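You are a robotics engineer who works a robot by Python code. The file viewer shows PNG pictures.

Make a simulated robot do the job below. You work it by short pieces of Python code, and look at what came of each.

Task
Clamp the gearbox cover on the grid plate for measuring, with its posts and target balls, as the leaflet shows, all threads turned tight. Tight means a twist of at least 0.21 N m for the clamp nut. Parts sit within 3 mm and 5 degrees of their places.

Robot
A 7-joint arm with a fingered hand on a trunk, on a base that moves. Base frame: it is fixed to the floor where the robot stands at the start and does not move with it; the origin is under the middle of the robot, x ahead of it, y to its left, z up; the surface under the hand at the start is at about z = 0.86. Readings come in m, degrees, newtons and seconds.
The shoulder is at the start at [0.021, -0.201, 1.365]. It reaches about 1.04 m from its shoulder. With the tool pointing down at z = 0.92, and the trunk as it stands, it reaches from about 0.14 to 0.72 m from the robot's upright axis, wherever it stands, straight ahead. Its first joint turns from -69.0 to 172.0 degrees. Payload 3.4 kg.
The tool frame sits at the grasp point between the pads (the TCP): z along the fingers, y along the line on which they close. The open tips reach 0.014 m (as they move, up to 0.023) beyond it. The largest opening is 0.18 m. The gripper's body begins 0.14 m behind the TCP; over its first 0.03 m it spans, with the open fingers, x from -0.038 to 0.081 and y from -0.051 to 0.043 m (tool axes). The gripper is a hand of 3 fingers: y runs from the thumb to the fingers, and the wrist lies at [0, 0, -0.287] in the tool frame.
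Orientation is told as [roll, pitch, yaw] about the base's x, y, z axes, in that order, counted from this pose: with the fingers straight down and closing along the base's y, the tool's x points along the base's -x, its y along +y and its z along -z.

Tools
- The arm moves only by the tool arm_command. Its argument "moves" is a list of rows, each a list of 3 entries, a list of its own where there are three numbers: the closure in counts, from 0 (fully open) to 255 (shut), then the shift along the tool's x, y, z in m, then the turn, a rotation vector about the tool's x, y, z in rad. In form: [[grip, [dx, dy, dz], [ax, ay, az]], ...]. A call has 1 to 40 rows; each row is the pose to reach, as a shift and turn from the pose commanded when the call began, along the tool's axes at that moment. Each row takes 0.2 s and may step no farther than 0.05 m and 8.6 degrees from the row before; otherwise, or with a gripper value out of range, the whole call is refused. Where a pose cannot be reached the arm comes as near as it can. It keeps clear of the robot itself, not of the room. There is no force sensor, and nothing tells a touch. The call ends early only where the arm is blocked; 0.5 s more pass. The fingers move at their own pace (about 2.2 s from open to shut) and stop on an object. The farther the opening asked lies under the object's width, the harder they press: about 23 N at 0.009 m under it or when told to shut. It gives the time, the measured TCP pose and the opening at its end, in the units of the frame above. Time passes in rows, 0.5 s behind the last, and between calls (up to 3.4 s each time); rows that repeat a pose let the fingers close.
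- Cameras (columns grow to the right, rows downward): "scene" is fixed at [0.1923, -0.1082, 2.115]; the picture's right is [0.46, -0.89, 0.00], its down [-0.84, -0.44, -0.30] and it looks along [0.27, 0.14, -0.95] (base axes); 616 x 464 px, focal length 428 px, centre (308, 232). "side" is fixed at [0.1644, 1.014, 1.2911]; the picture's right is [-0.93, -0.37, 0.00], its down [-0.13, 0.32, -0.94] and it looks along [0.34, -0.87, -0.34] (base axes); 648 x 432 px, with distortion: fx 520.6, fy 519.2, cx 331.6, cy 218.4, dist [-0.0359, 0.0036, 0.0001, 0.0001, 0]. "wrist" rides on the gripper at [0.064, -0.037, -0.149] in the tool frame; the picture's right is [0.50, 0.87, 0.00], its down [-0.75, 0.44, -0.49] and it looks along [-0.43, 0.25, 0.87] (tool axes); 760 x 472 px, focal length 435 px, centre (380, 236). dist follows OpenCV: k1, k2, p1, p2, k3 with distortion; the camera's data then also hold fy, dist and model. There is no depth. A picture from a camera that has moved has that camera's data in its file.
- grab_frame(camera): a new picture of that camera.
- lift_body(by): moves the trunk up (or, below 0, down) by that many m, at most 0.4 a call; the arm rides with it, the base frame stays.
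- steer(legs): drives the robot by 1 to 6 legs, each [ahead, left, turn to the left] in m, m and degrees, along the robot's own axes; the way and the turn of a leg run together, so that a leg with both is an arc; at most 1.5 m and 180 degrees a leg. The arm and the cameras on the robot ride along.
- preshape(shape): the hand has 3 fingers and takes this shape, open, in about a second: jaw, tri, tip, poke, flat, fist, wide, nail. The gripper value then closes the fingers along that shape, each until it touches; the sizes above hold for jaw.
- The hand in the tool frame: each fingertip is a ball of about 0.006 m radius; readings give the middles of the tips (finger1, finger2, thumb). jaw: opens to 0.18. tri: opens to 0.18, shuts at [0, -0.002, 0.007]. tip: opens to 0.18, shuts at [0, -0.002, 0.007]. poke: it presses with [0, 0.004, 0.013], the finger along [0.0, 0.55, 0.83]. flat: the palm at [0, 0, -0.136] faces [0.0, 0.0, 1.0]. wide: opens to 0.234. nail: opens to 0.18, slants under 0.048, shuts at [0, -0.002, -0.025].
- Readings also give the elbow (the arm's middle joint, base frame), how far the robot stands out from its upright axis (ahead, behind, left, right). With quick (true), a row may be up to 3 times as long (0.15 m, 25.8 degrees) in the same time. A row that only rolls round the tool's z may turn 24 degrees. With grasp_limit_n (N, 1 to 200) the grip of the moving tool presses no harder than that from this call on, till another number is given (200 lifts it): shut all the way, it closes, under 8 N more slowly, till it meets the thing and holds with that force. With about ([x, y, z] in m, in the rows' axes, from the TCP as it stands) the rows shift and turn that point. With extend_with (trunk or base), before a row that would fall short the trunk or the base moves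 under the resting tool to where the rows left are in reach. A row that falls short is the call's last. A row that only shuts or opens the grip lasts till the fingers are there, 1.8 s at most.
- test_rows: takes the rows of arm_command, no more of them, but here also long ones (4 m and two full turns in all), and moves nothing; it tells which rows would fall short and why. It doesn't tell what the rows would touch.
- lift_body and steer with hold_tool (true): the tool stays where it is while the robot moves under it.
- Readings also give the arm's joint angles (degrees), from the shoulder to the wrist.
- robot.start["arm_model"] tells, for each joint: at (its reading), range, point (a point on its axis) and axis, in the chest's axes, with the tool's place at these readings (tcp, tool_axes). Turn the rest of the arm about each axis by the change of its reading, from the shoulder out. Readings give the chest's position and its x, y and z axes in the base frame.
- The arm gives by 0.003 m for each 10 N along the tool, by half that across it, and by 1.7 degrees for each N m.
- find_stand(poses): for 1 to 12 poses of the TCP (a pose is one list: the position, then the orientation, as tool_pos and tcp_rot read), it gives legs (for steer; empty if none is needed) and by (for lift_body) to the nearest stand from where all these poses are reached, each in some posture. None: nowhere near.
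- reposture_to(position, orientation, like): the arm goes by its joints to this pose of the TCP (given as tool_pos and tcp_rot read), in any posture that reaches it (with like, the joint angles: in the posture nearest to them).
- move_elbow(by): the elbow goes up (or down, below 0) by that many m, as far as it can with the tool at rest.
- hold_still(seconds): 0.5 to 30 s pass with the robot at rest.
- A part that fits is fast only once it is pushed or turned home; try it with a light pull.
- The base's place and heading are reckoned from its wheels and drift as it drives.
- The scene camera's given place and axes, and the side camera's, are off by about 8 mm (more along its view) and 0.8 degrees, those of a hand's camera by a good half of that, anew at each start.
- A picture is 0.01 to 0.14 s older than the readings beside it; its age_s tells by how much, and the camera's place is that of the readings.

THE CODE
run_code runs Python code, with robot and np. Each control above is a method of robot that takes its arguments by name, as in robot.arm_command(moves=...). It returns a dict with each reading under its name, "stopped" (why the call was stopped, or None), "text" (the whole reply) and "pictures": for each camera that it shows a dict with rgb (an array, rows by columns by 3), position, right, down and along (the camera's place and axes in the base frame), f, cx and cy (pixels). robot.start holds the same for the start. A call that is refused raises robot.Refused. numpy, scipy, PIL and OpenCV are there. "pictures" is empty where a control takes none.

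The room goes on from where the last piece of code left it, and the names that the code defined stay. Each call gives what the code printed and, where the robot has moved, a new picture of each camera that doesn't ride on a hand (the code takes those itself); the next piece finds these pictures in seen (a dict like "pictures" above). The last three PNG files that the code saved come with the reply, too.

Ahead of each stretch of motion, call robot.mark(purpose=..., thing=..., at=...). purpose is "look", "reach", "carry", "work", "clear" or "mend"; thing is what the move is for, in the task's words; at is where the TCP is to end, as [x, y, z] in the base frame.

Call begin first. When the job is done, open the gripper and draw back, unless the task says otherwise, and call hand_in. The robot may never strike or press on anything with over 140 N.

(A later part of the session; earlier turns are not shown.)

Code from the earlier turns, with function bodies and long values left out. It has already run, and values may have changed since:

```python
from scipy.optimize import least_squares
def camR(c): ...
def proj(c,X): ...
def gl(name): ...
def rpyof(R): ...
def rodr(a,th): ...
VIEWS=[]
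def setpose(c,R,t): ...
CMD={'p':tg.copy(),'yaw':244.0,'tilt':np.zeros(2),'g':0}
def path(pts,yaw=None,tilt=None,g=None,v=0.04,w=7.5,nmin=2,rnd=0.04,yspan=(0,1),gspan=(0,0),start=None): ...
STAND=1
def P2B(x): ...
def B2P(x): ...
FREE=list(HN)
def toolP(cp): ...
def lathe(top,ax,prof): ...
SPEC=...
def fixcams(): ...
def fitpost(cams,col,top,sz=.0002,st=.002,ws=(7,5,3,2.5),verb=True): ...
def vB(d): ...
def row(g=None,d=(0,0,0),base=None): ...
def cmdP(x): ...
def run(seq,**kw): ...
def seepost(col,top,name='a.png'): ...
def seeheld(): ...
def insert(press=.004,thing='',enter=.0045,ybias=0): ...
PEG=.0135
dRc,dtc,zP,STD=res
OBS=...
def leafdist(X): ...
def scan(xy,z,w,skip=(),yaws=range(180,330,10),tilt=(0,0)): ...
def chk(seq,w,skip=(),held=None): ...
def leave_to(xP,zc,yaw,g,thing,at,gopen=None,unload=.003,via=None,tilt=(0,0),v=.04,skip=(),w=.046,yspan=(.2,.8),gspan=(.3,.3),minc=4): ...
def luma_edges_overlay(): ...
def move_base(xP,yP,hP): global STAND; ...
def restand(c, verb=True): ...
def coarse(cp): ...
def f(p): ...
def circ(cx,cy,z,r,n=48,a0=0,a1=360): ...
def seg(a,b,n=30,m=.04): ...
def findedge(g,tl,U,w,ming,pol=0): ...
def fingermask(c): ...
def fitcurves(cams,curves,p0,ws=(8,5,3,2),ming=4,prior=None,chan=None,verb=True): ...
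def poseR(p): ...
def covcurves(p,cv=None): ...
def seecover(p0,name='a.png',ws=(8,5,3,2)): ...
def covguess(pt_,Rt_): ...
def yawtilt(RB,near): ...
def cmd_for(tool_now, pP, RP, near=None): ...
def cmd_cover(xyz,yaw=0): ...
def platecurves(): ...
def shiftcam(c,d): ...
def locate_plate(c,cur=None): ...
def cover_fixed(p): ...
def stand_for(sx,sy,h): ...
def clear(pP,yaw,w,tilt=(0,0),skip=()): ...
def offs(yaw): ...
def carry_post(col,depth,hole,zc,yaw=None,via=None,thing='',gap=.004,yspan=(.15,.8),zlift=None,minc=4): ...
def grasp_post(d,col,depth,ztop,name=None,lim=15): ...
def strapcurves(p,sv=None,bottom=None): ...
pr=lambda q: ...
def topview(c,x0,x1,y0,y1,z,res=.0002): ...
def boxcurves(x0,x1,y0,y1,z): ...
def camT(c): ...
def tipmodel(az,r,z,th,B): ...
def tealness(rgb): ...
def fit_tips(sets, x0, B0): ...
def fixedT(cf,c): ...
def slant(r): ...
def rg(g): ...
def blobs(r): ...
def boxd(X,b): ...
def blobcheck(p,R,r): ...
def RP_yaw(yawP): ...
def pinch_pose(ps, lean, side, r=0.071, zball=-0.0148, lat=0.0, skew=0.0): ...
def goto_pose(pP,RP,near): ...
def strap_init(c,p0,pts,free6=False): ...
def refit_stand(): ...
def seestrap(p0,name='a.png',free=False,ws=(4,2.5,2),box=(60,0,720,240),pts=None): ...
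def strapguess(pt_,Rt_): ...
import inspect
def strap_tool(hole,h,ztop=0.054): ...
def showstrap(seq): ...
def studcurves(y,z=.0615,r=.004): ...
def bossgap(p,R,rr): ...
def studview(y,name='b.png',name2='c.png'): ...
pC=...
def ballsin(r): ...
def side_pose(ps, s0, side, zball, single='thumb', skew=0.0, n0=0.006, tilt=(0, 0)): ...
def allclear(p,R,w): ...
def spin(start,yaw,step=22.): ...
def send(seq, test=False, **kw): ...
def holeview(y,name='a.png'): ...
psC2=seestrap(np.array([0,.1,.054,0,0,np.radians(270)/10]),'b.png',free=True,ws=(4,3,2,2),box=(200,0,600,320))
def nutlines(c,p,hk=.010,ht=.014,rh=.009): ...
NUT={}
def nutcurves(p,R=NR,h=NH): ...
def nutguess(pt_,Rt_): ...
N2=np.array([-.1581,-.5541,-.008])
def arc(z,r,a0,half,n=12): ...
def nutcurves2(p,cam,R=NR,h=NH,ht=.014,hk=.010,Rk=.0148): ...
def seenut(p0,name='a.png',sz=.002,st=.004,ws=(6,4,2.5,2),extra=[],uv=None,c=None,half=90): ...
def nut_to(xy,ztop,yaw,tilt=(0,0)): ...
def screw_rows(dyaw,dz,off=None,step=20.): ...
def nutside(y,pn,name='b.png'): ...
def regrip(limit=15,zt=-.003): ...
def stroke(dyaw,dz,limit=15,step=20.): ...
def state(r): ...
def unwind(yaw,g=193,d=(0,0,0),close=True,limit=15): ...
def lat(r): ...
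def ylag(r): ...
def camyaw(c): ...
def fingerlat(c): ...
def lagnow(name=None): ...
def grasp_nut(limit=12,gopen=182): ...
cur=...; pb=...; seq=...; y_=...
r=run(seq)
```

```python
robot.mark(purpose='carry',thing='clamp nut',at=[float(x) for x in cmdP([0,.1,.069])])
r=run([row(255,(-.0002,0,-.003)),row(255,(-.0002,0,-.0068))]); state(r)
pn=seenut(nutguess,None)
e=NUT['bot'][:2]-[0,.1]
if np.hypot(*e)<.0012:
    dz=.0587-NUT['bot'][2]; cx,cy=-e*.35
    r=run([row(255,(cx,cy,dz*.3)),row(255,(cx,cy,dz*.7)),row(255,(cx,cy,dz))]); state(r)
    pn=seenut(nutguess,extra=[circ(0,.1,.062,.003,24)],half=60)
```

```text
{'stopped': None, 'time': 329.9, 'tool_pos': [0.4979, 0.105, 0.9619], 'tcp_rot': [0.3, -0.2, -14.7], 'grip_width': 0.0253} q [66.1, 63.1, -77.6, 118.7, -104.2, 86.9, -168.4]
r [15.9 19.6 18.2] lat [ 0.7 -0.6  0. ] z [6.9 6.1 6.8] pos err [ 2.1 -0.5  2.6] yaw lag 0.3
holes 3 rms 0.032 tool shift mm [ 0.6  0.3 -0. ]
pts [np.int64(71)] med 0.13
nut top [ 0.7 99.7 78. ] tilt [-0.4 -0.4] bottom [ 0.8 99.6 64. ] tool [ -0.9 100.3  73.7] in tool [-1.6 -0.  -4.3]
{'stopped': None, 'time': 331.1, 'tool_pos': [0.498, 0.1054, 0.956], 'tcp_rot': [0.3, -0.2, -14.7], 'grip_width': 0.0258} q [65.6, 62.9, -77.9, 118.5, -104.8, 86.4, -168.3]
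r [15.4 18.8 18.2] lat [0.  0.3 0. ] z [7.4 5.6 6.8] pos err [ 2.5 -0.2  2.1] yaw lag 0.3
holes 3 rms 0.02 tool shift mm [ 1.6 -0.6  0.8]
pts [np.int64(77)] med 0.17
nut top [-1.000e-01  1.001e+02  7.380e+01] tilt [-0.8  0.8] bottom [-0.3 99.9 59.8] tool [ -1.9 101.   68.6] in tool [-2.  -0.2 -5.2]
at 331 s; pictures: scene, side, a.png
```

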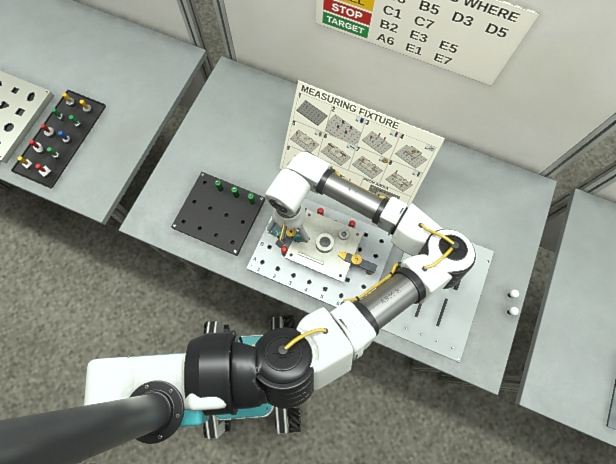

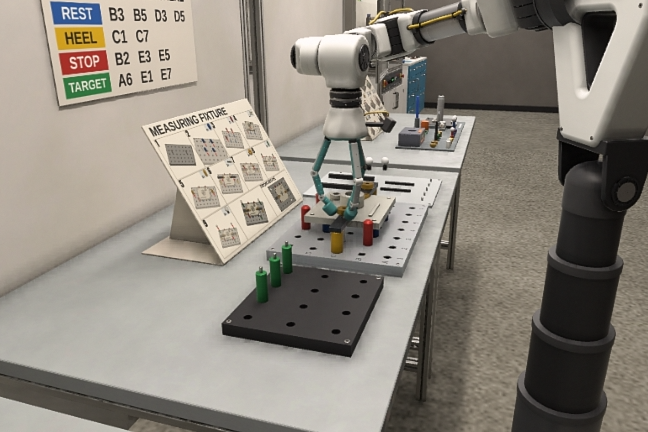

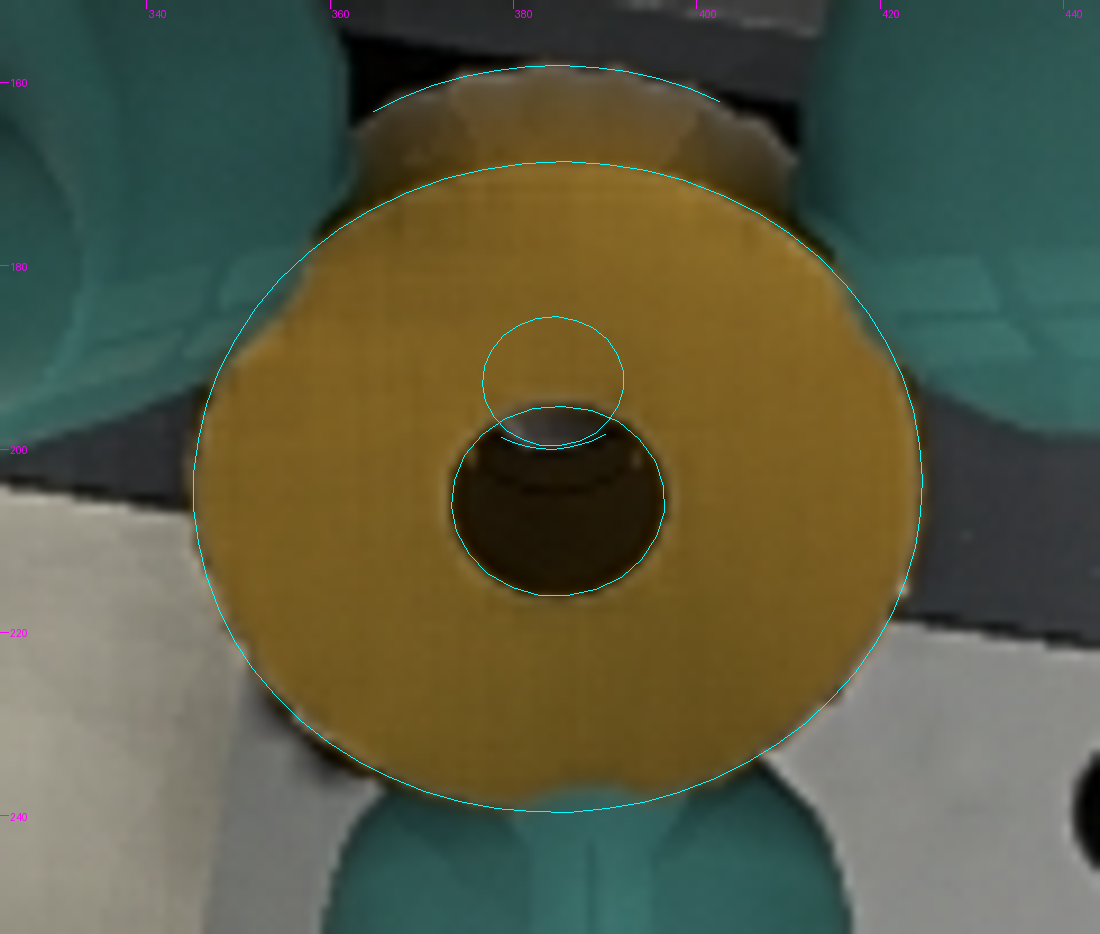

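```python
robot.mark(purpose='work',thing='clamp nut',at=[float(x) for x in cmdP([0,.1,.064])])
r=run(screw_rows(-335,-.0014,np.r_[NUT['t'][:2]*.8,0],21.5)); state(r)
pn=seenut(nutguess,extra=strapcurves(psC2),half=200)
```

```text
{'stopped': None, 'time': 335.1, 'tool_pos': [0.4975, 0.1039, 0.9548], 'tcp_rot': [-0.2, -0.2, 10.3], 'grip_width': 0.0268} q [47.1, 59.5, -55.4, 118.7, -110.3, 96.4, 163.5]
r [16.2 19.1 18.2] lat [0.  0.5 0. ] z [6.1 6.  6.8] pos err [ 2.1 -1.   2.3] yaw lag 0.3
holes 3 rms 0.092 tool shift mm [ 0.9 -0.4 -0.1]
pts [np.int64(75)] med 0.15
nut top [ -0.2 100.1  72. ] tilt [ 0.1 -0.2] bottom [-1.000e-01  1.001e+02  5.800e+01] tool [-1.9 99.8 67.2] in tool [-1.8  0.  -4.8]
at 335 s; pictures: scene, side, a.png
```

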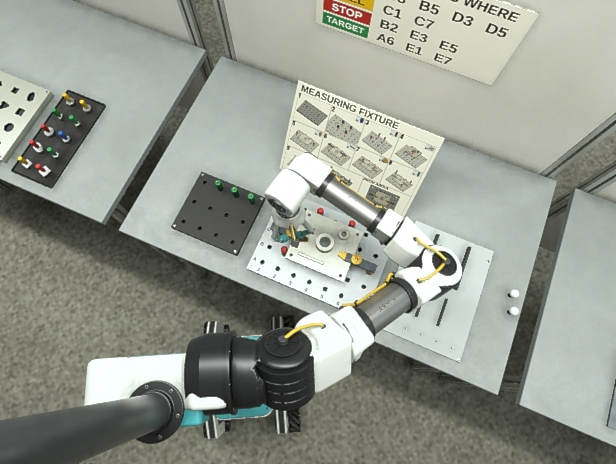

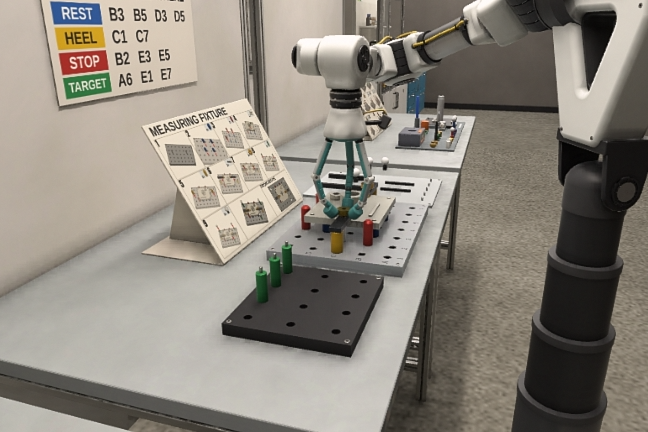

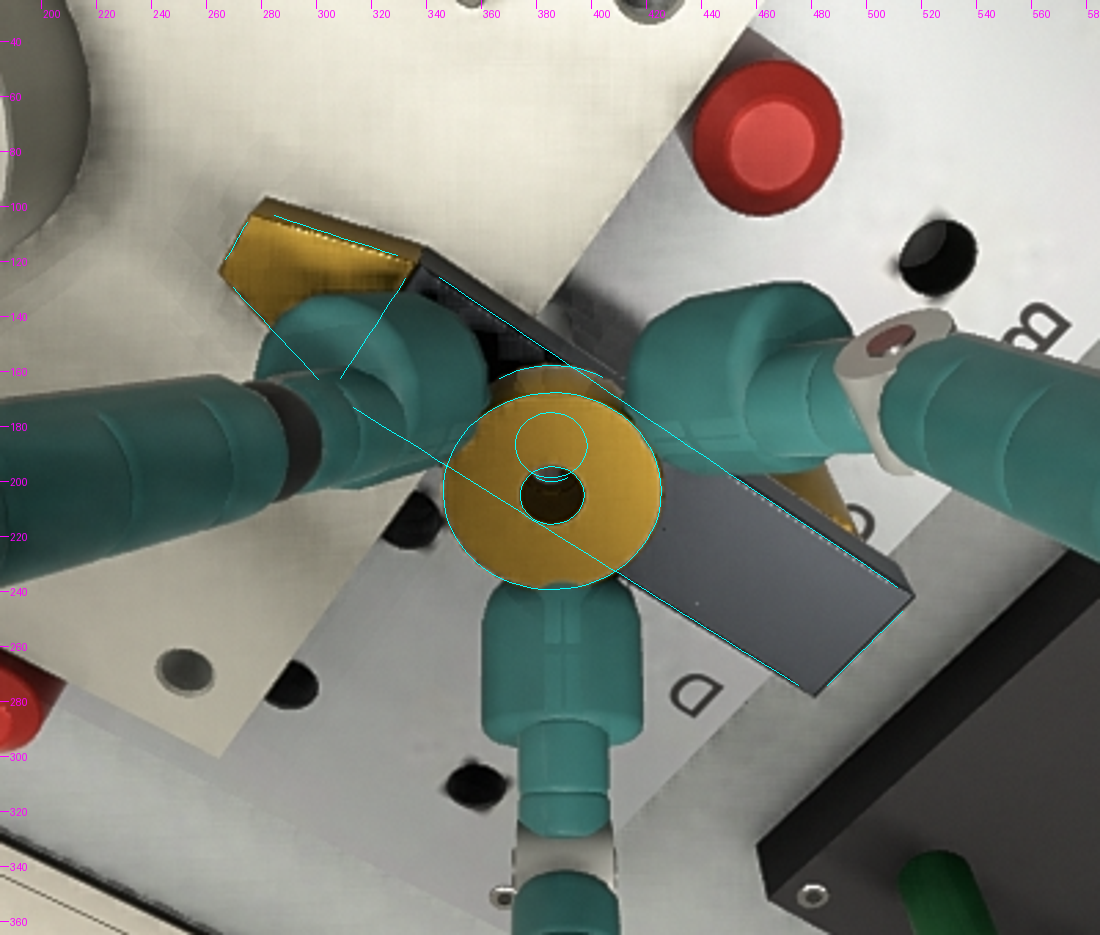

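```python
zt=.072
for k in range(3):
    pt_=NUT['tool'][0]; d=np.r_[(np.array([0,.1])-pt_[:2])*.5,(zt-.0042-pt_[2])*.6]
    r=unwind(340,d=d,limit=12); state(r)
    r=run(screw_rows(-325,-.0011,np.zeros(3),21.5)); state(r); print(r['elbow'])
    pn=seenut(np.r_[0,.1,zt-.0011,0,0],extra=strapcurves(psC2),half=200); zt=pn[2]
    if lat(r)[:2].sum()<-3 or ylag(r)>.7 or np.abs(lat(r)).max()>3.5: break
```

```text
{'stopped': None, 'time': 341.5, 'tool_pos': [0.4997, 0.1052, 0.9536], 'tcp_rot': [0.3, 0.0, -19.7], 'grip_width': 0.0284} q [65.8, 63.0, -78.5, 118.2, -104.9, 85.8, -163.5]
r [16.8 18.6 20.1] lat [ 0.7  0.1 -0.2] z [6.7 7.2 6. ] pos err [3.4 0.1 0.7] yaw lag 0.3
{'stopped': None, 'time': 345.3, 'tool_pos': [0.4979, 0.105, 0.9524], 'tcp_rot': [0.2, -0.2, 14.9], 'grip_width': 0.0279} q [45.7, 59.6, -54.5, 118.6, -110.9, 95.7, 158.4]
r [15.3 18.8 20. ] lat [ 1.   1.2 -0.8] z [7.8 7.4 6.2] pos err [ 1.6 -0.1  0.6] yaw lag -0.1
[0.4857, -0.2478, 1.2176]
holes 3 rms 0.033 tool shift mm [ 2.3 -0.7 -1.1]
pts [np.int64(70)] med 0.12
nut top [ -0.2 100.   70.9] tilt [-0.   0.5] bottom [ -0.3 100.   56.9] tool [ -1.9 100.1  64. ] in tool [-1.7 -0.4 -6.9]
{'stopped': None, 'time': 351.7, 'tool_pos': [0.5018, 0.1041, 0.954], 'tcp_rot': [0.1, 0.0, -19.8], 'grip_width': 0.0265} q [65.5, 63.1, -77.9, 118.1, -104.7, 86.3, -163.8]
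r [18.8 17.9 19.9] lat [ 1.2 -0.6  0.2] z [7.1 6.2 7.3] pos err [ 4.5 -1.   0.6] yaw lag 0.2
{'stopped': None, 'time': 356.4, 'tool_pos': [0.5001, 0.1047, 0.9541], 'tcp_rot': [0.2, -0.2, 15.1], 'grip_width': 0.026} q [47.3, 60.0, -55.8, 118.5, -110.1, 95.3, 158.2]
r [18.3 17.9 19.9] lat [ 0.9 -0.6  0.2] z [7.5 6.2 7.3] pos err [ 2.8 -0.4  1.8] yaw lag 0.1
[0.4901, -0.2474, 1.2211]
holes 3 rms 0.061 tool shift mm [-0.4 -0.3  1.1]
pts [np.int64(73)] med 0.13
nut top [-0.2 99.8 70.1] tilt [-0.7  1. ] bottom [-0.5 99.6 56.1] tool [  1.  100.   64.5] in tool [ 1.2  0.  -5.6]
{'stopped': None, 'time': 363.2, 'tool_pos': [0.4997, 0.1037, 0.9545], 'tcp_rot': [0.1, -0.3, -19.8], 'grip_width': 0.0272} q [65.0, 63.0, -77.5, 118.3, -105.2, 86.5, -163.5]
r [19.  19.4 18.2] lat [1.1 0.1 0.4] z [6.9 7.2 6.2] pos err [ 2.9 -1.4  1.3] yaw lag 0.2
{'stopped': None, 'time': 367.1, 'tool_pos': [0.4982, 0.1036, 0.9539], 'tcp_rot': [-0.1, -0.2, 15.2], 'grip_width': 0.0271} q [47.3, 59.7, -56.1, 118.6, -110.5, 95.6, 158.6]
r [16.6 19.3 19. ] lat [0.6 1.6 0.2] z [7.3 6.9 7. ] pos err [ 1.4 -1.5  1.8] yaw lag 0.2
[0.4914, -0.2488, 1.2202]
holes 2 rms 0.004 tool shift mm [-0.1 -0.3 -0.2]
pts [np.int64(72)] med 0.1
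nut top [ -0.2 100.1  68.4] tilt [ 0.4 -0.2] bottom [ -0.2 100.2  54.4] tool [ -1.2 100.   64.4] in tool [-1.  -0.1 -4. ]
at 367 s; pictures: scene, side, a.png
```

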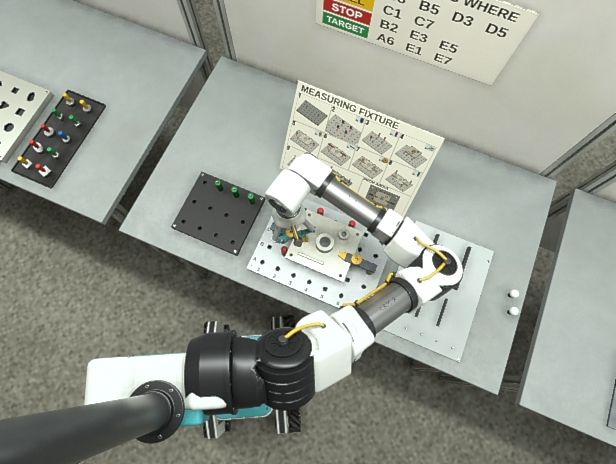

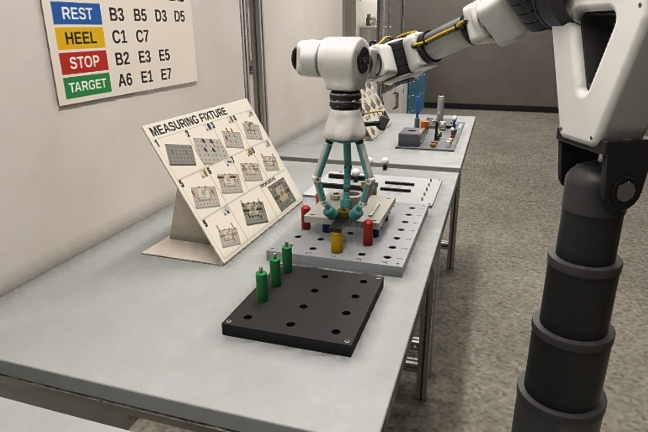

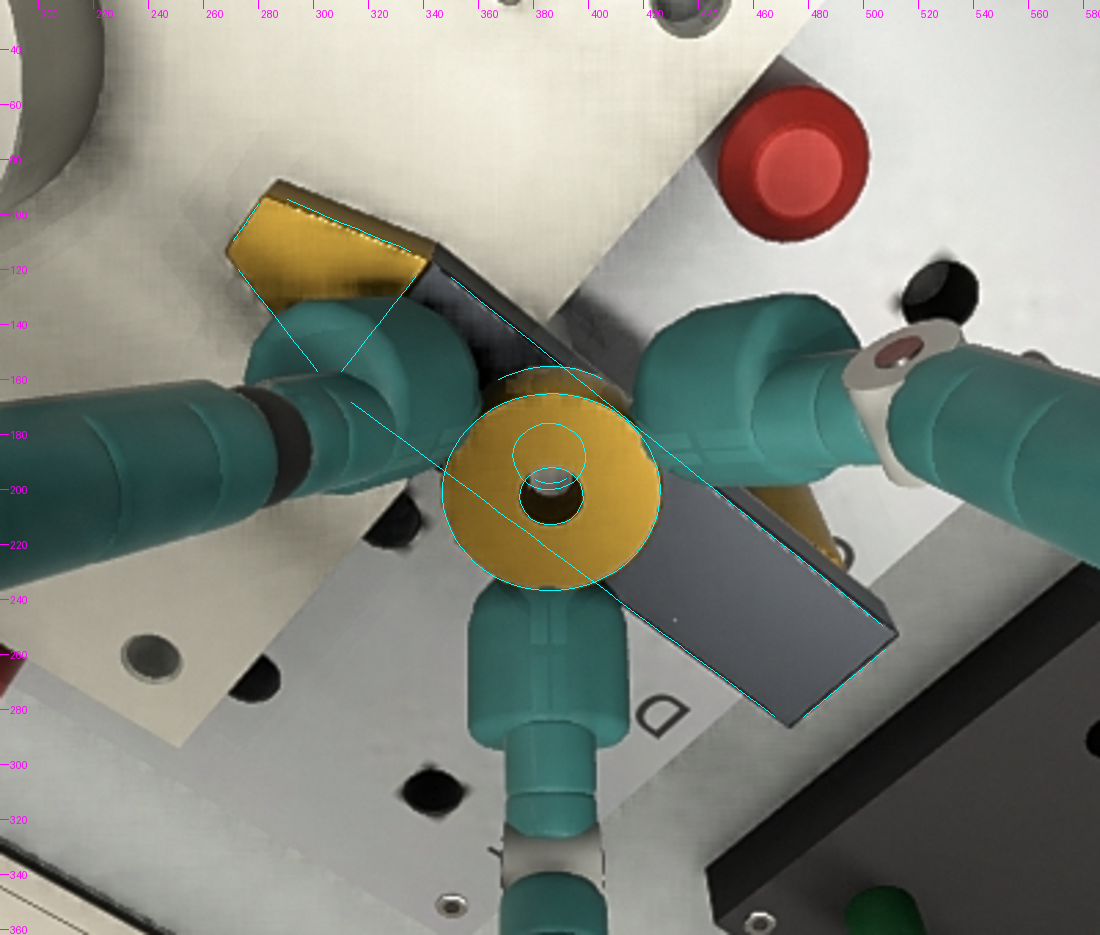

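```python
pt_=NUT['tool'][0]; d=np.r_[(np.array([0,.1])-pt_[:2])*.3,-.0002]
r=unwind(335,d=d,limit=13); state(r)
tot=0
for st_ in (95,22,22,22,22,22,22):
    r=run(screw_rows(-st_,-.0002*st_/95,np.zeros(3),16 if st_>50 else 9)); tot+=st_; state(r); L=lagnow('a.png'); print(tot)
    if lat(r)[0]<-1.8 or fingerlat(VIEWS[-1])<-1.7 or L>.62 or np.abs(lat(r)).max()>3.5: break
```

```text
{'stopped': None, 'time': 373.1, 'tool_pos': [0.4997, 0.1047, 0.9524], 'tcp_rot': [0.3, -0.1, -24.8], 'grip_width': 0.0236} q [65.1, 63.1, -77.6, 118.3, -105.0, 86.3, -158.5]
r [19.4 18.9 16.9] lat [ 0.1 -0.2  0.3] z [7.3 6.4 7.4] pos err [ 2.6 -0.4  0.5] yaw lag 0.2
{'stopped': None, 'time': 375.1, 'tool_pos': [0.4999, 0.1052, 0.9528], 'tcp_rot': [0.0, 0.0, -120.0], 'grip_width': 0.024} q [60.3, 62.4, -71.9, 118.2, -106.3, 88.7, -64.2]
r [18.3 18.9 16.9] lat [-1.  -0.2  0.3] z [7.7 6.4 7.4] pos err [2.8 0.1 1.1] yaw lag 0.0
holes 7 rms 0.12 tool shift mm [-0.2  0.3 -0.6]
pts [np.int64(69)] med 0.16
nut top [ -0.2 100.1  68.1] tilt [ 0.  -0.2] bottom [-1.000e-01  1.001e+02  5.410e+01] tool [ -1.1 100.8  63.9] in tool [ 0.   1.1 -4.2]
   holes 7 lag by camera 0.18 finger2 -0.2
95
{'stopped': None, 'time': 376.1, 'tool_pos': [0.5003, 0.1053, 0.9526], 'tcp_rot': [-0.1, 0.3, -141.8], 'grip_width': 0.024} q [60.3, 62.6, -72.0, 118.1, -106.3, 88.4, -42.5]
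r [17.1 18.1 16.9] lat [-0.2 -0.   0.3] z [8.  6.6 7.4] pos err [3.2 0.2 1. ] yaw lag 0.2
holes 7 rms 0.184 tool shift mm [-1.   0.5 -0.9]
pts [np.int64(70)] med 0.11
nut top [  0.3 100.1  68.3] tilt [-0.3  0.1] bottom [  0.3 100.   54.3] tool [ -0.3 101.   63.8] in tool [-0.   1.  -4.5]
   holes 7 lag by camera 0.3 finger2 0.4
117
{'stopped': None, 'time': 377.4, 'tool_pos': [0.5004, 0.1052, 0.9525], 'tcp_rot': [0.0, 0.4, -164.2], 'grip_width': 0.0238} q [58.8, 62.3, -70.2, 118.4, -107.0, 89.3, -19.9]
r [17.1 18.1 16.9] lat [-0.2 -0.   0.3] z [8.  6.6 7.4] pos err [3.3 0.1 0.9] yaw lag -0.2
holes 2 rms 0.008 tool shift mm [-0.2 -0.1 -0.6]
pts [np.int64(72)] med 0.1
nut top [ 0.1 99.9 67.9] tilt [-0.3  0.1] bottom [ 0.  99.8 53.9] tool [ -0.2 101.   63.4] in tool [ 0.1  1.1 -4.5]
   holes 2 lag by camera -0.12 finger2 -0.0
139
{'stopped': None, 'time': 378.5, 'tool_pos': [0.4997, 0.1043, 0.9525], 'tcp_rot': [-0.4, 0.4, 174.2], 'grip_width': 0.0236} q [57.2, 62.2, -68.3, 118.4, -107.3, 89.9, 1.3]
r [17.1 18.1 17.3] lat [-0.2 -0.   0.4] z [8.  6.6 7. ] pos err [ 2.6 -0.8  1. ] yaw lag 0.2
holes 2 rms 0.002 tool shift mm [ 0.1  1.1 -0.3]
pts [np.int64(72)] med 0.12
nut top [  0.3 100.1  68.4] tilt [ 0.1 -0.5] bottom [  0.4 100.1  54.4] tool [1.000e-01 1.007e+02 6.360e+01] in tool [ 0.3  0.5 -4.8]
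   holes 2 lag by camera 0.24 finger2 -0.0
161
{'stopped': None, 'time': 379.6, 'tool_pos': [0.4993, 0.1043, 0.9522], 'tcp_rot': [-0.4, 0.0, 152.5], 'grip_width': 0.0233} q [55.7, 61.8, -66.4, 118.4, -107.8, 90.8, 22.8]
r [18.7 17.8 17.3] lat [-0.8 -1.6  0.4] z [5.7 6.6 7. ] pos err [ 2.2 -0.8  0.7] yaw lag 0.5
holes 4 rms 0.047 tool shift mm [ 0.5  1.  -0.4]
pts [np.int64(71)] med 0.14
nut top [  0.2 100.   68.3] tilt [ 0.  -0.6] bottom [  0.3 100.1  54.3] tool [-1.000e-01  1.008e+02  6.350e+01] in tool [ 0.7  0.5 -4.8]
   holes 4 lag by camera 0.49 finger2 -0.4
183
{'stopped': None, 'time': 380.8, 'tool_pos': [0.5041, 0.106, 0.9528], 'tcp_rot': [-0.5, 0.0, 130.0], 'grip_width': 0.0191} q [54.2, 61.5, -64.3, 118.2, -108.4, 91.5, 44.8]
r [18.7  1.6 13.6] lat [ 0.3 14.2  0. ] z [6.7 1.1 5.8] pos err [7.  0.9 1.4] yaw lag 0.0
holes 3 rms 0.011 tool shift mm [ 1.1  0.4 -0.3]
pts [np.int64(65)] med 0.16
nut top [ 0.3 99.8 68.4] tilt [-0.2 -0.6] bottom [ 0.4 99.8 54.4] tool [  5.2 102.5  64.1] in tool [-0.6  5.5 -4.4]
   holes 3 lag by camera -0.05 finger2 13.5
205
at 381 s; pictures: scene, side, a.png
```

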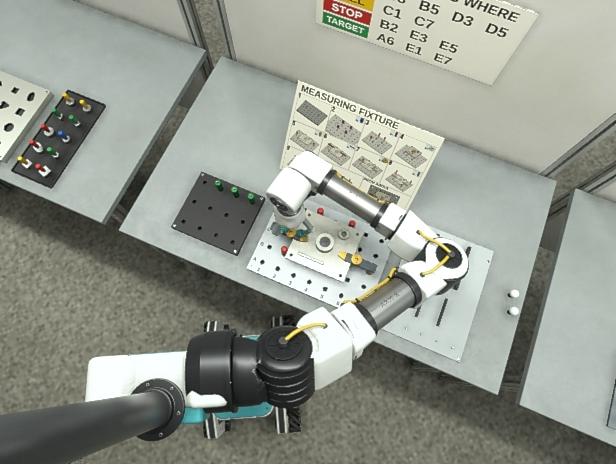

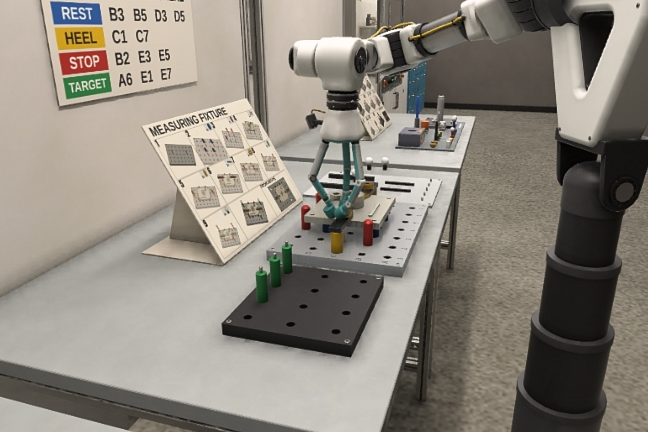

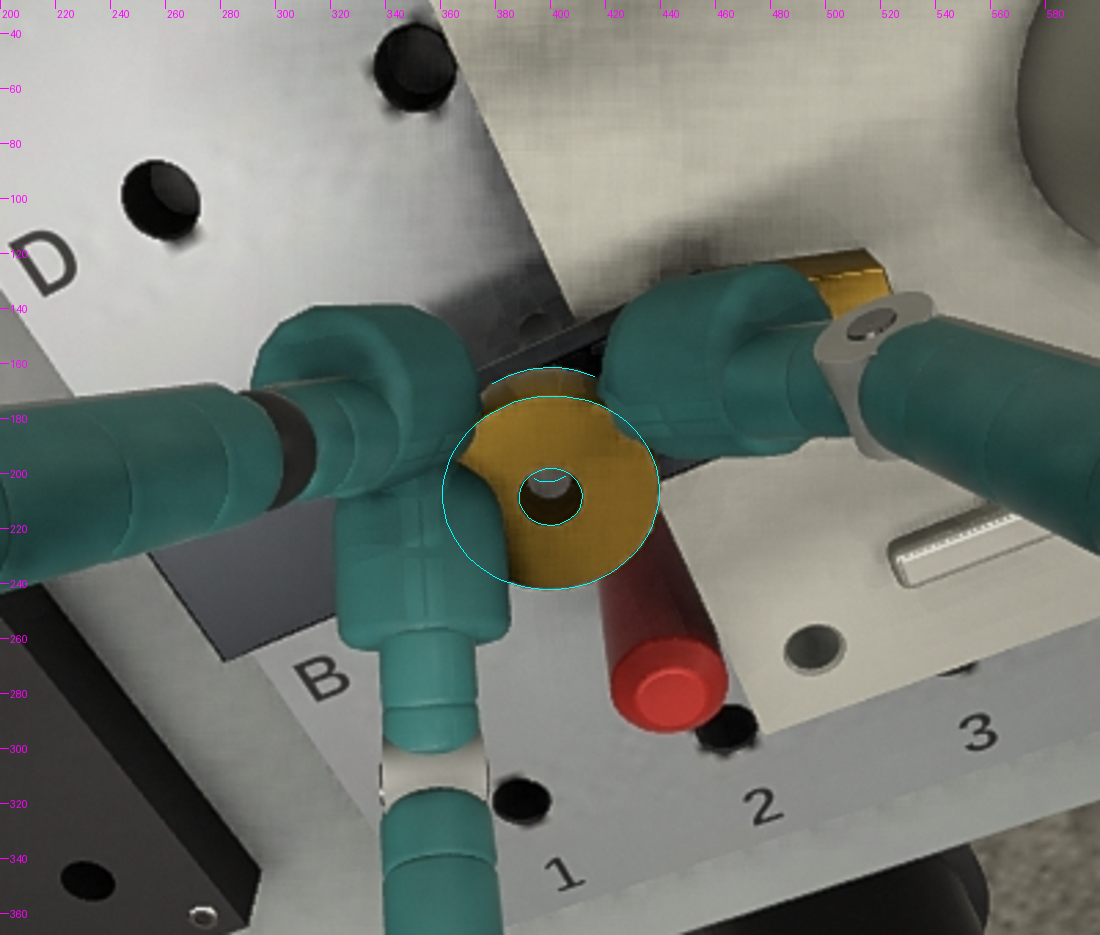

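```python
robot.mark(purpose='mend',thing='clamp nut',at=[float(x) for x in CMD['p']])
r=run([row(225),row(192),row(192),row(192)]); state(r); L0=lagnow()
robot.mark(purpose='work',thing='clamp nut',at=[float(x) for x in CMD['p']])
d=NUT['tool'][1]@(NUT['t']-[.0008,-.0005,-.0044]); d[:2]*=.4
r=run([row(215,d),row(255,d),row(255,d),row(255,d)],grasp_limit_n=20); state(r); L1=lagnow()
for st_ in (7,5,4):
    r=run(screw_rows(-st_,0,np.zeros(3),4)); state(r); L=lagnow('a.png')
    if L-L1>.58 or np.abs(lat(r)).max()>4.5: break
```

```text
{'stopped': None, 'time': 383.1, 'tool_pos': [0.5006, 0.106, 0.9521], 'tcp_rot': [-0.2, -0.1, 130.0], 'grip_width': 0.0456} q [54.1, 61.4, -64.4, 118.1, -108.1, 91.6, 44.7]
r [28.7 29.7 28.2] lat [-0.9  0.3 -0.2] z [7.1 7.1 7.3] pos err [3.5 0.9 0.7] yaw lag 0.0
holes 3 rms 0.011 tool shift mm [ 0.9  0.1 -0.5]
pts [np.int64(95)] med 0.11
nut top [ 0.2 99.7 68.5] tilt [-0.1 -0.4] bottom [ 0.3 99.7 54.5] tool [  1.  101.3  63.8] in tool [ 0.8  1.5 -4.6]
   holes 3 lag by camera 0.06 finger2 0.6
{'stopped': None, 'time': 384.7, 'tool_pos': [0.5001, 0.1058, 0.9524], 'tcp_rot': [-0.2, -0.1, 130.1], 'grip_width': 0.03} q [54.1, 61.5, -64.4, 118.2, -108.0, 91.6, 44.7]
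r [18.3 16.6 17.8] lat [-0.4 -0.4  0.3] z [5.5 6.3 5.3] pos err [3.6 1.2 0.7] yaw lag 0.1
holes 2 rms 0.006 tool shift mm [ 1.   0.1 -0.4]
pts [np.int64(71)] med 0.13
nut top [ 0.2 99.7 68.5] tilt [-0.1 -0.2] bottom [ 0.2 99.7 54.5] tool [  0.6 101.2  64.3] in tool [ 0.9  1.2 -4.2]
   holes 2 lag by camera 0.08 finger2 0.4
{'stopped': None, 'time': 385.8, 'tool_pos': [0.4998, 0.1059, 0.9513], 'tcp_rot': [-0.2, -0.2, 123.7], 'grip_width': 0.03} q [53.6, 61.4, -63.8, 118.1, -108.0, 91.8, 50.9]
r [17.8 16.7 17.8] lat [-2.4 -1.5  0.3] z [5.3 5.6 5.3] pos err [ 3.3  1.3 -0.4] yaw lag 0.7
holes 3 rms 0.125 tool shift mm [-0.4 -0.7  1.3]
pts [np.int64(67)] med 0.12
nut top [-0.3 99.5 68. ] tilt [-0.2 -0.8] bottom [-0.1 99.4 54. ] tool [  0.2 101.3  63.9] in tool [ 1.4  1.3 -4.1]
   holes 3 lag by camera 0.91 finger2 -1.4
at 386 s; pictures: scene, side, a.png
```

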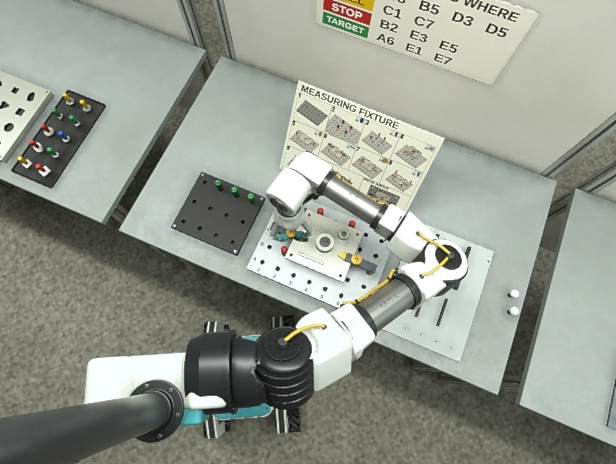

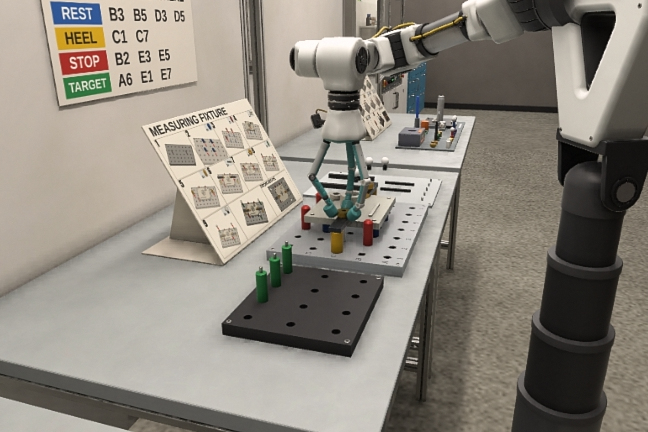

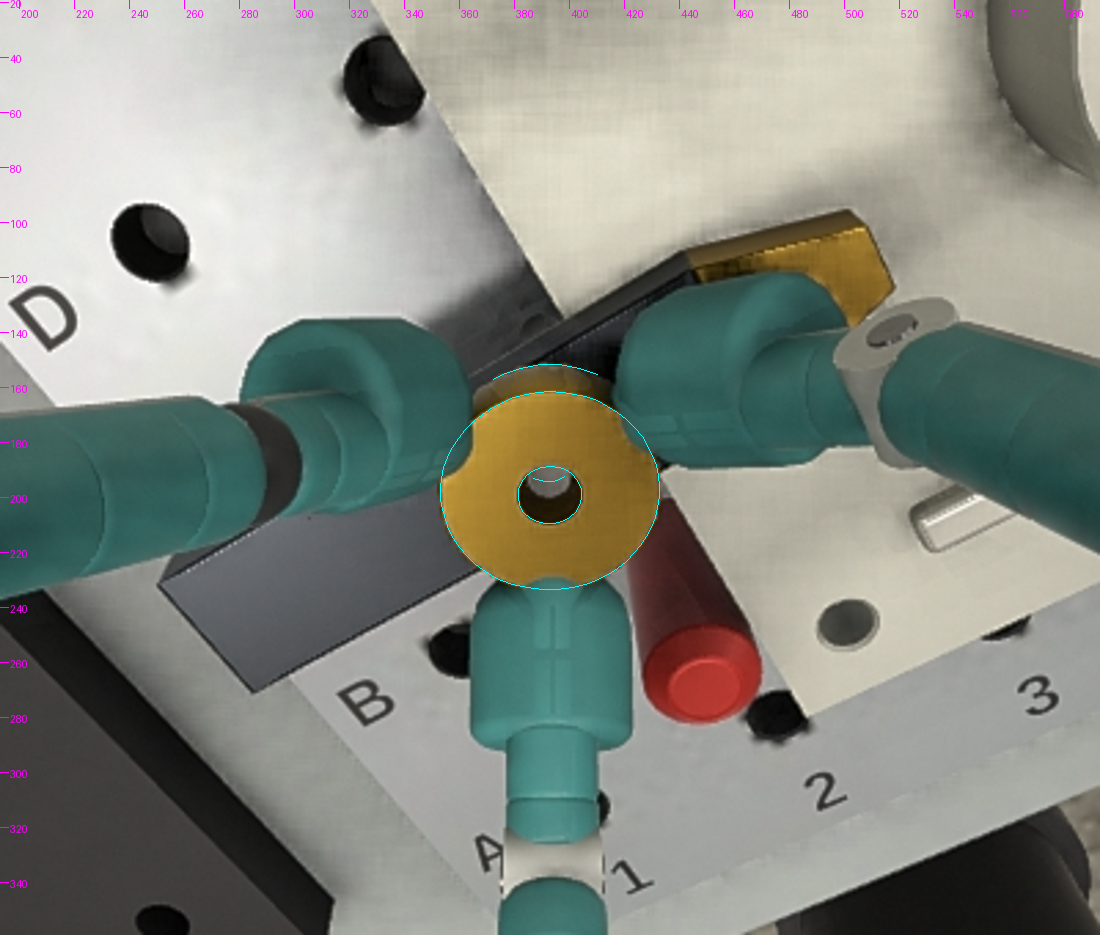

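```python
r=run([(255,CMD['p'],CMD['yaw']-1.3,CMD['tilt']),(255,CMD['p'],CMD['yaw']-2.5,CMD['tilt'])]); state(r); L=lagnow(); y1=r['tcp_rot'][2]; vA=VIEWS[-1]
if np.abs(lat(r)).max()<6:
    robot.mark(purpose='clear',thing='clamp nut',at=[float(x) for x in CMD['p']+[0,0,.03]])
    r=run([row(225),row(190),row(190)]); state(r); L2=lagnow('a.png'); print('twist held, N m:',round((L-L2)/1.7,2),round((y1-r['tcp_rot'][2])/1.7,2), list(vA['h']),list(VIEWS[-1]['h']))
```

```text
{'stopped': None, 'time': 386.8, 'tool_pos': [0.4994, 0.106, 0.9514], 'tcp_rot': [-0.2, 0.0, 121.2], 'grip_width': 0.0302} q [53.5, 61.2, -63.6, 118.2, -108.4, 92.2, 53.6]
r [17.5 16.7 17.8] lat [ 7.6 -1.5  0.3] z [5.7 5.6 5.3] pos err [ 2.9  1.4 -0.3] yaw lag 0.7
holes 2 rms 0.003 tool shift mm [ 0.2 -0.2 -0.5]
pts [np.int64(71)] med 0.12
nut top [ 0.  99.6 68.7] tilt [0.1 0. ] bottom [ 0.  99.6 54.7] tool [  0.2 101.5  64.8] in tool [ 1.6  1.  -3.9]
   holes 2 lag by camera 0.74 finger2 -1.0
at 387 s; pictures: scene, side
```

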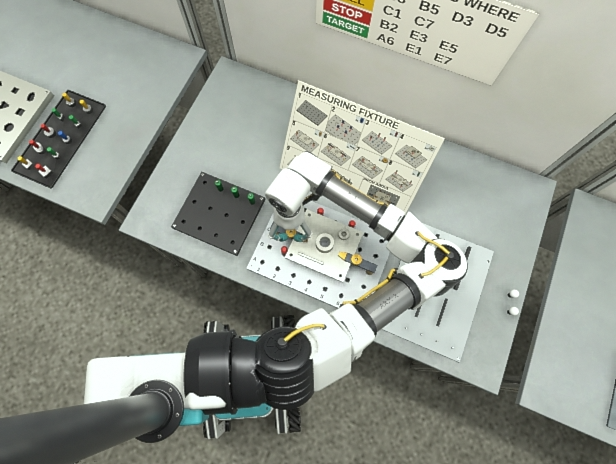

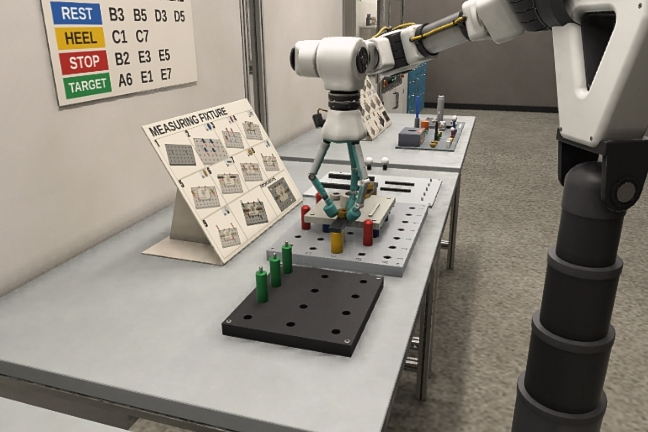

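```python
robot.mark(purpose='clear',thing='clamp nut',at=[float(x) for x in CMD['p']+[0,0,.03]])
r=run([row(225),row(190),row(190)]); state(r); L2=lagnow('a.png'); print('twist held, N m:',round((L-L2)/1.7,2),round((y1-r['tcp_rot'][2])/1.7,2), list(vA['h']),list(VIEWS[-1]['h']))
c=VIEWS[-1]
psC2=fitcurves([c['P']],lambda p,i:strapcurves(p)[:7],psC2,ws=(3,2,2),prior=lambda q:np.r_[(q[2]-.054)/.0003,q[3:5]/.0003,(q[:2]-[0,.1])/.001]); print((psC2[:3]*1e3).round(1),np.degrees(psC2[5]*10))
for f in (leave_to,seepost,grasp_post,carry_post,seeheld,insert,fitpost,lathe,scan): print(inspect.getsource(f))
print(SPEC,PEG)
```

```text
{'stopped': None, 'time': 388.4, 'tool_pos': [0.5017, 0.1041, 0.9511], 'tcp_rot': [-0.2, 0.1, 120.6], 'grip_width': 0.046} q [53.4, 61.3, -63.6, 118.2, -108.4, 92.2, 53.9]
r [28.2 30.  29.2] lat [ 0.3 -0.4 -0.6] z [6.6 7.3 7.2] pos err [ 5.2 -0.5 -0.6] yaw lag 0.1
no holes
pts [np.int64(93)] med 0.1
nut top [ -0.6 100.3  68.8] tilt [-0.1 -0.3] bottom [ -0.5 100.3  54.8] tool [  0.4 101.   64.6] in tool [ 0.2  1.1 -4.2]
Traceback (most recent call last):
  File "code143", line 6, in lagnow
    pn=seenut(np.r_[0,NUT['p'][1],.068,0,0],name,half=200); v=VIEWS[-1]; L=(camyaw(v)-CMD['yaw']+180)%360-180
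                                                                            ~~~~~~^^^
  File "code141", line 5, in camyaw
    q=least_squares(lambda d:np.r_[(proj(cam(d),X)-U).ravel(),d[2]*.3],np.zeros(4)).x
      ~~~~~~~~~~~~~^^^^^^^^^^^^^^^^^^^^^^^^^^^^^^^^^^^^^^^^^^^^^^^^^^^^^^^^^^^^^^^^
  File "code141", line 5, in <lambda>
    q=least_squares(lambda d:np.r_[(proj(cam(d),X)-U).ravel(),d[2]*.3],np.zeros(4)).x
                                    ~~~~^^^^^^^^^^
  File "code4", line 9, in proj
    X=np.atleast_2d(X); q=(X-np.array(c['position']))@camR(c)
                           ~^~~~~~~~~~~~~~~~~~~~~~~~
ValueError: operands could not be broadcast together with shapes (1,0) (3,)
at 388 s; pictures: scene, side, a.png
```

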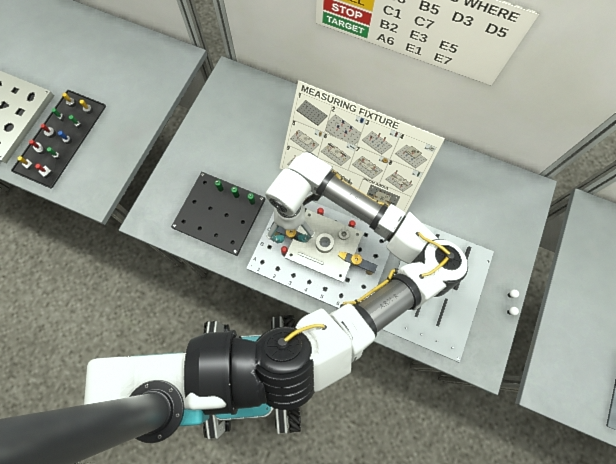

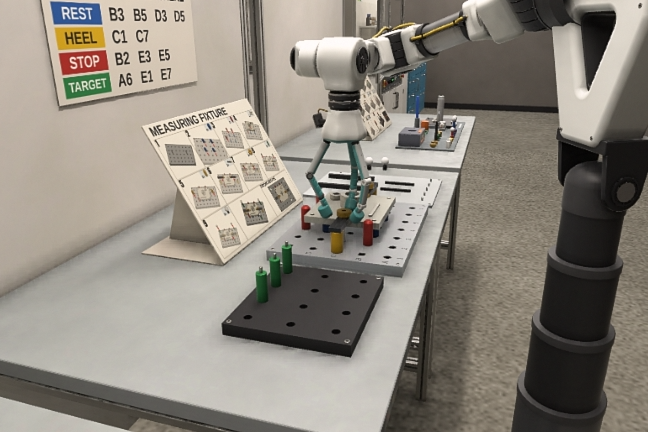

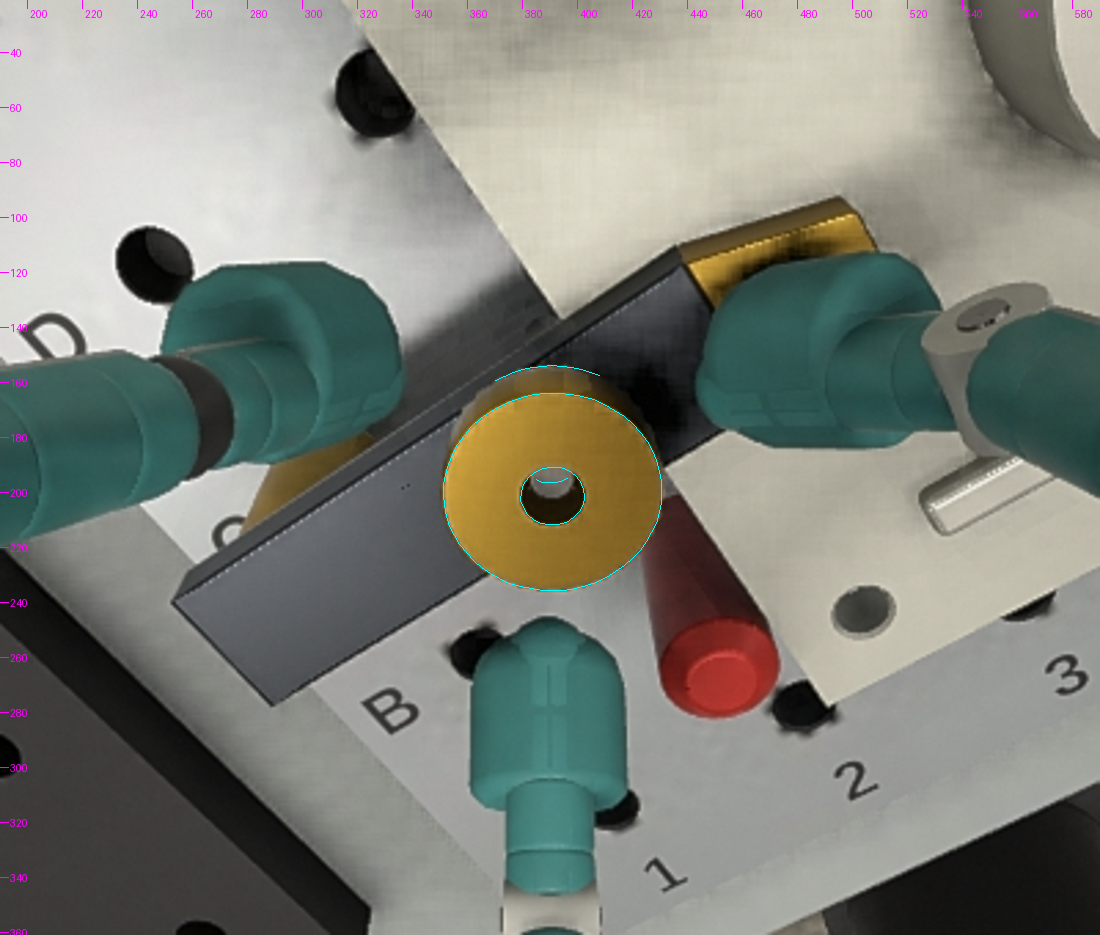

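```python
def edgeyaw(c,ps_):
    C=strapcurves(ps_)[:7]+covcurves(pC)[:4]+covcurves(pC)[7:]+[circ(*gl(k)[:2],0,.0065,16) for k in FREE]
    c0=c['P']; g=np.asarray(c['rgb']).astype(float).mean(2); tl=fingermask(c); d=np.zeros(4); p,_=toolP(c0)
    def cam(d):
        Rz=rodr([0,0,1],d[3]*.01); return setpose(c0,Rz@camR(c0),p+Rz@(c0['position']-p)+d[:3]*1e-3)
    for w in(4,2.5,2):
        ED=[findedge(g,tl,proj(cam(d),X),w,4) for X in C]
        d=least_squares(lambda q:np.concatenate([((proj(cam(q),X)-e)*n).sum(1)[ok] for X,(e,n,ok) in zip(C,ED)]+[q[:3]/2]),d,loss='cauchy',f_scale=.5).x
    return (rpyof(toolP(cam(d))[1])[2]+np.degrees(STD[STAND][2])-c['cmd']['yaw']+180)%360-180
print([round(edgeyaw(v,psC2),2) for v in VIEWS[-6:]])
c=VIEWS[-1]
q=fitcurves([c['P']],lambda p,i:strapcurves(p)[:7],psC2,ws=(3,2,2),prior=lambda q:np.r_[(q[2]-.054)/.0003,q[3:5]/.0003,(q[:2]-[0,.1])/.001]); print((q[:3]*1e3).round(1),np.degrees(q[5]*10))
print(SPEC,PEG)
```

```text
[np.float64(0.06), np.float64(0.21), np.float64(0.2), np.float64(0.75), np.float64(0.87), np.float64(0.48)]
pts [np.int64(80)] med 0.12
[  0.3 100.6  55.4] 270.0956720353192
{'blue': {'r': 0.012, 'h': 0.03, 'ch': 0.0007}, 'yel': {'r': 0.012, 'h': 0.044, 'ch': 0.0007}, 'red': {'r': 0.0098, 'h': 0.0527, 'ch': 0.0042}, 'green': {'r': 0.01, 'h': 0.05, 'ch': 0.001}} 0.0135
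at 388 s; pictures: none, as the robot has not moved
```

```python
import inspect
print(OBS); print(FREE); print(SPEC)
side,scene=fixcams()
from PIL import Image
Image.fromarray(side['rgb']).resize((1296,864),Image.LANCZOS).save('side.png')
Image.fromarray(scene['rgb']).resize((1232,928),Image.LANCZOS).save('scene.png')
```

```text
{'stud2': (0, 0.1, 0.004, 0.061), 'g1': (0.0587, 0.3668, 0.01, 0.058), 'g2': (0.0587, 0.3118, 0.01, 0.058), 'g3': (0.0587, 0.2572, 0.01, 0.058), 'ball1': (0.1005, -0.3774, 0.0125, 0.03), 'ball2': (0.1018, -0.5562, 0.0125, 0.022), 'ball3': (0.0529, -0.5678, 0.0125, 0.022), 'B2': (-0.05, 0.1, 0.01, 0.053), 'E5': (0.1, -0.05, 0.01, 0.053), 'E3': (0.1, 0.05, 0.01, 0.053), 'boss': (0.01, 0, 0.026, 0.072), 'sboss': (0.058, -0.04, 0.015, 0.056), 'C1': (0, 0.15, 0.012, 0.044), 'C7': (0, -0.15, 0.012, 0.044), 'nutC6': (0, -0.1, 0.015, 0.068)}
['A1', 'A2', 'A3', 'A4', 'A5', 'A6', 'A7', 'B1', 'B6', 'B7', 'D1', 'D2', 'D6', 'D7', 'E1', 'E2', 'E4', 'E6', 'E7']
{'blue': {'r': 0.012, 'h': 0.03, 'ch': 0.0007}, 'yel': {'r': 0.012, 'h': 0.044, 'ch': 0.0007}, 'red': {'r': 0.0098, 'h': 0.0527, 'ch': 0.0042}, 'green': {'r': 0.01, 'h': 0.05, 'ch': 0.001}}
at 388 s; pictures: side.png, scene.png
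```

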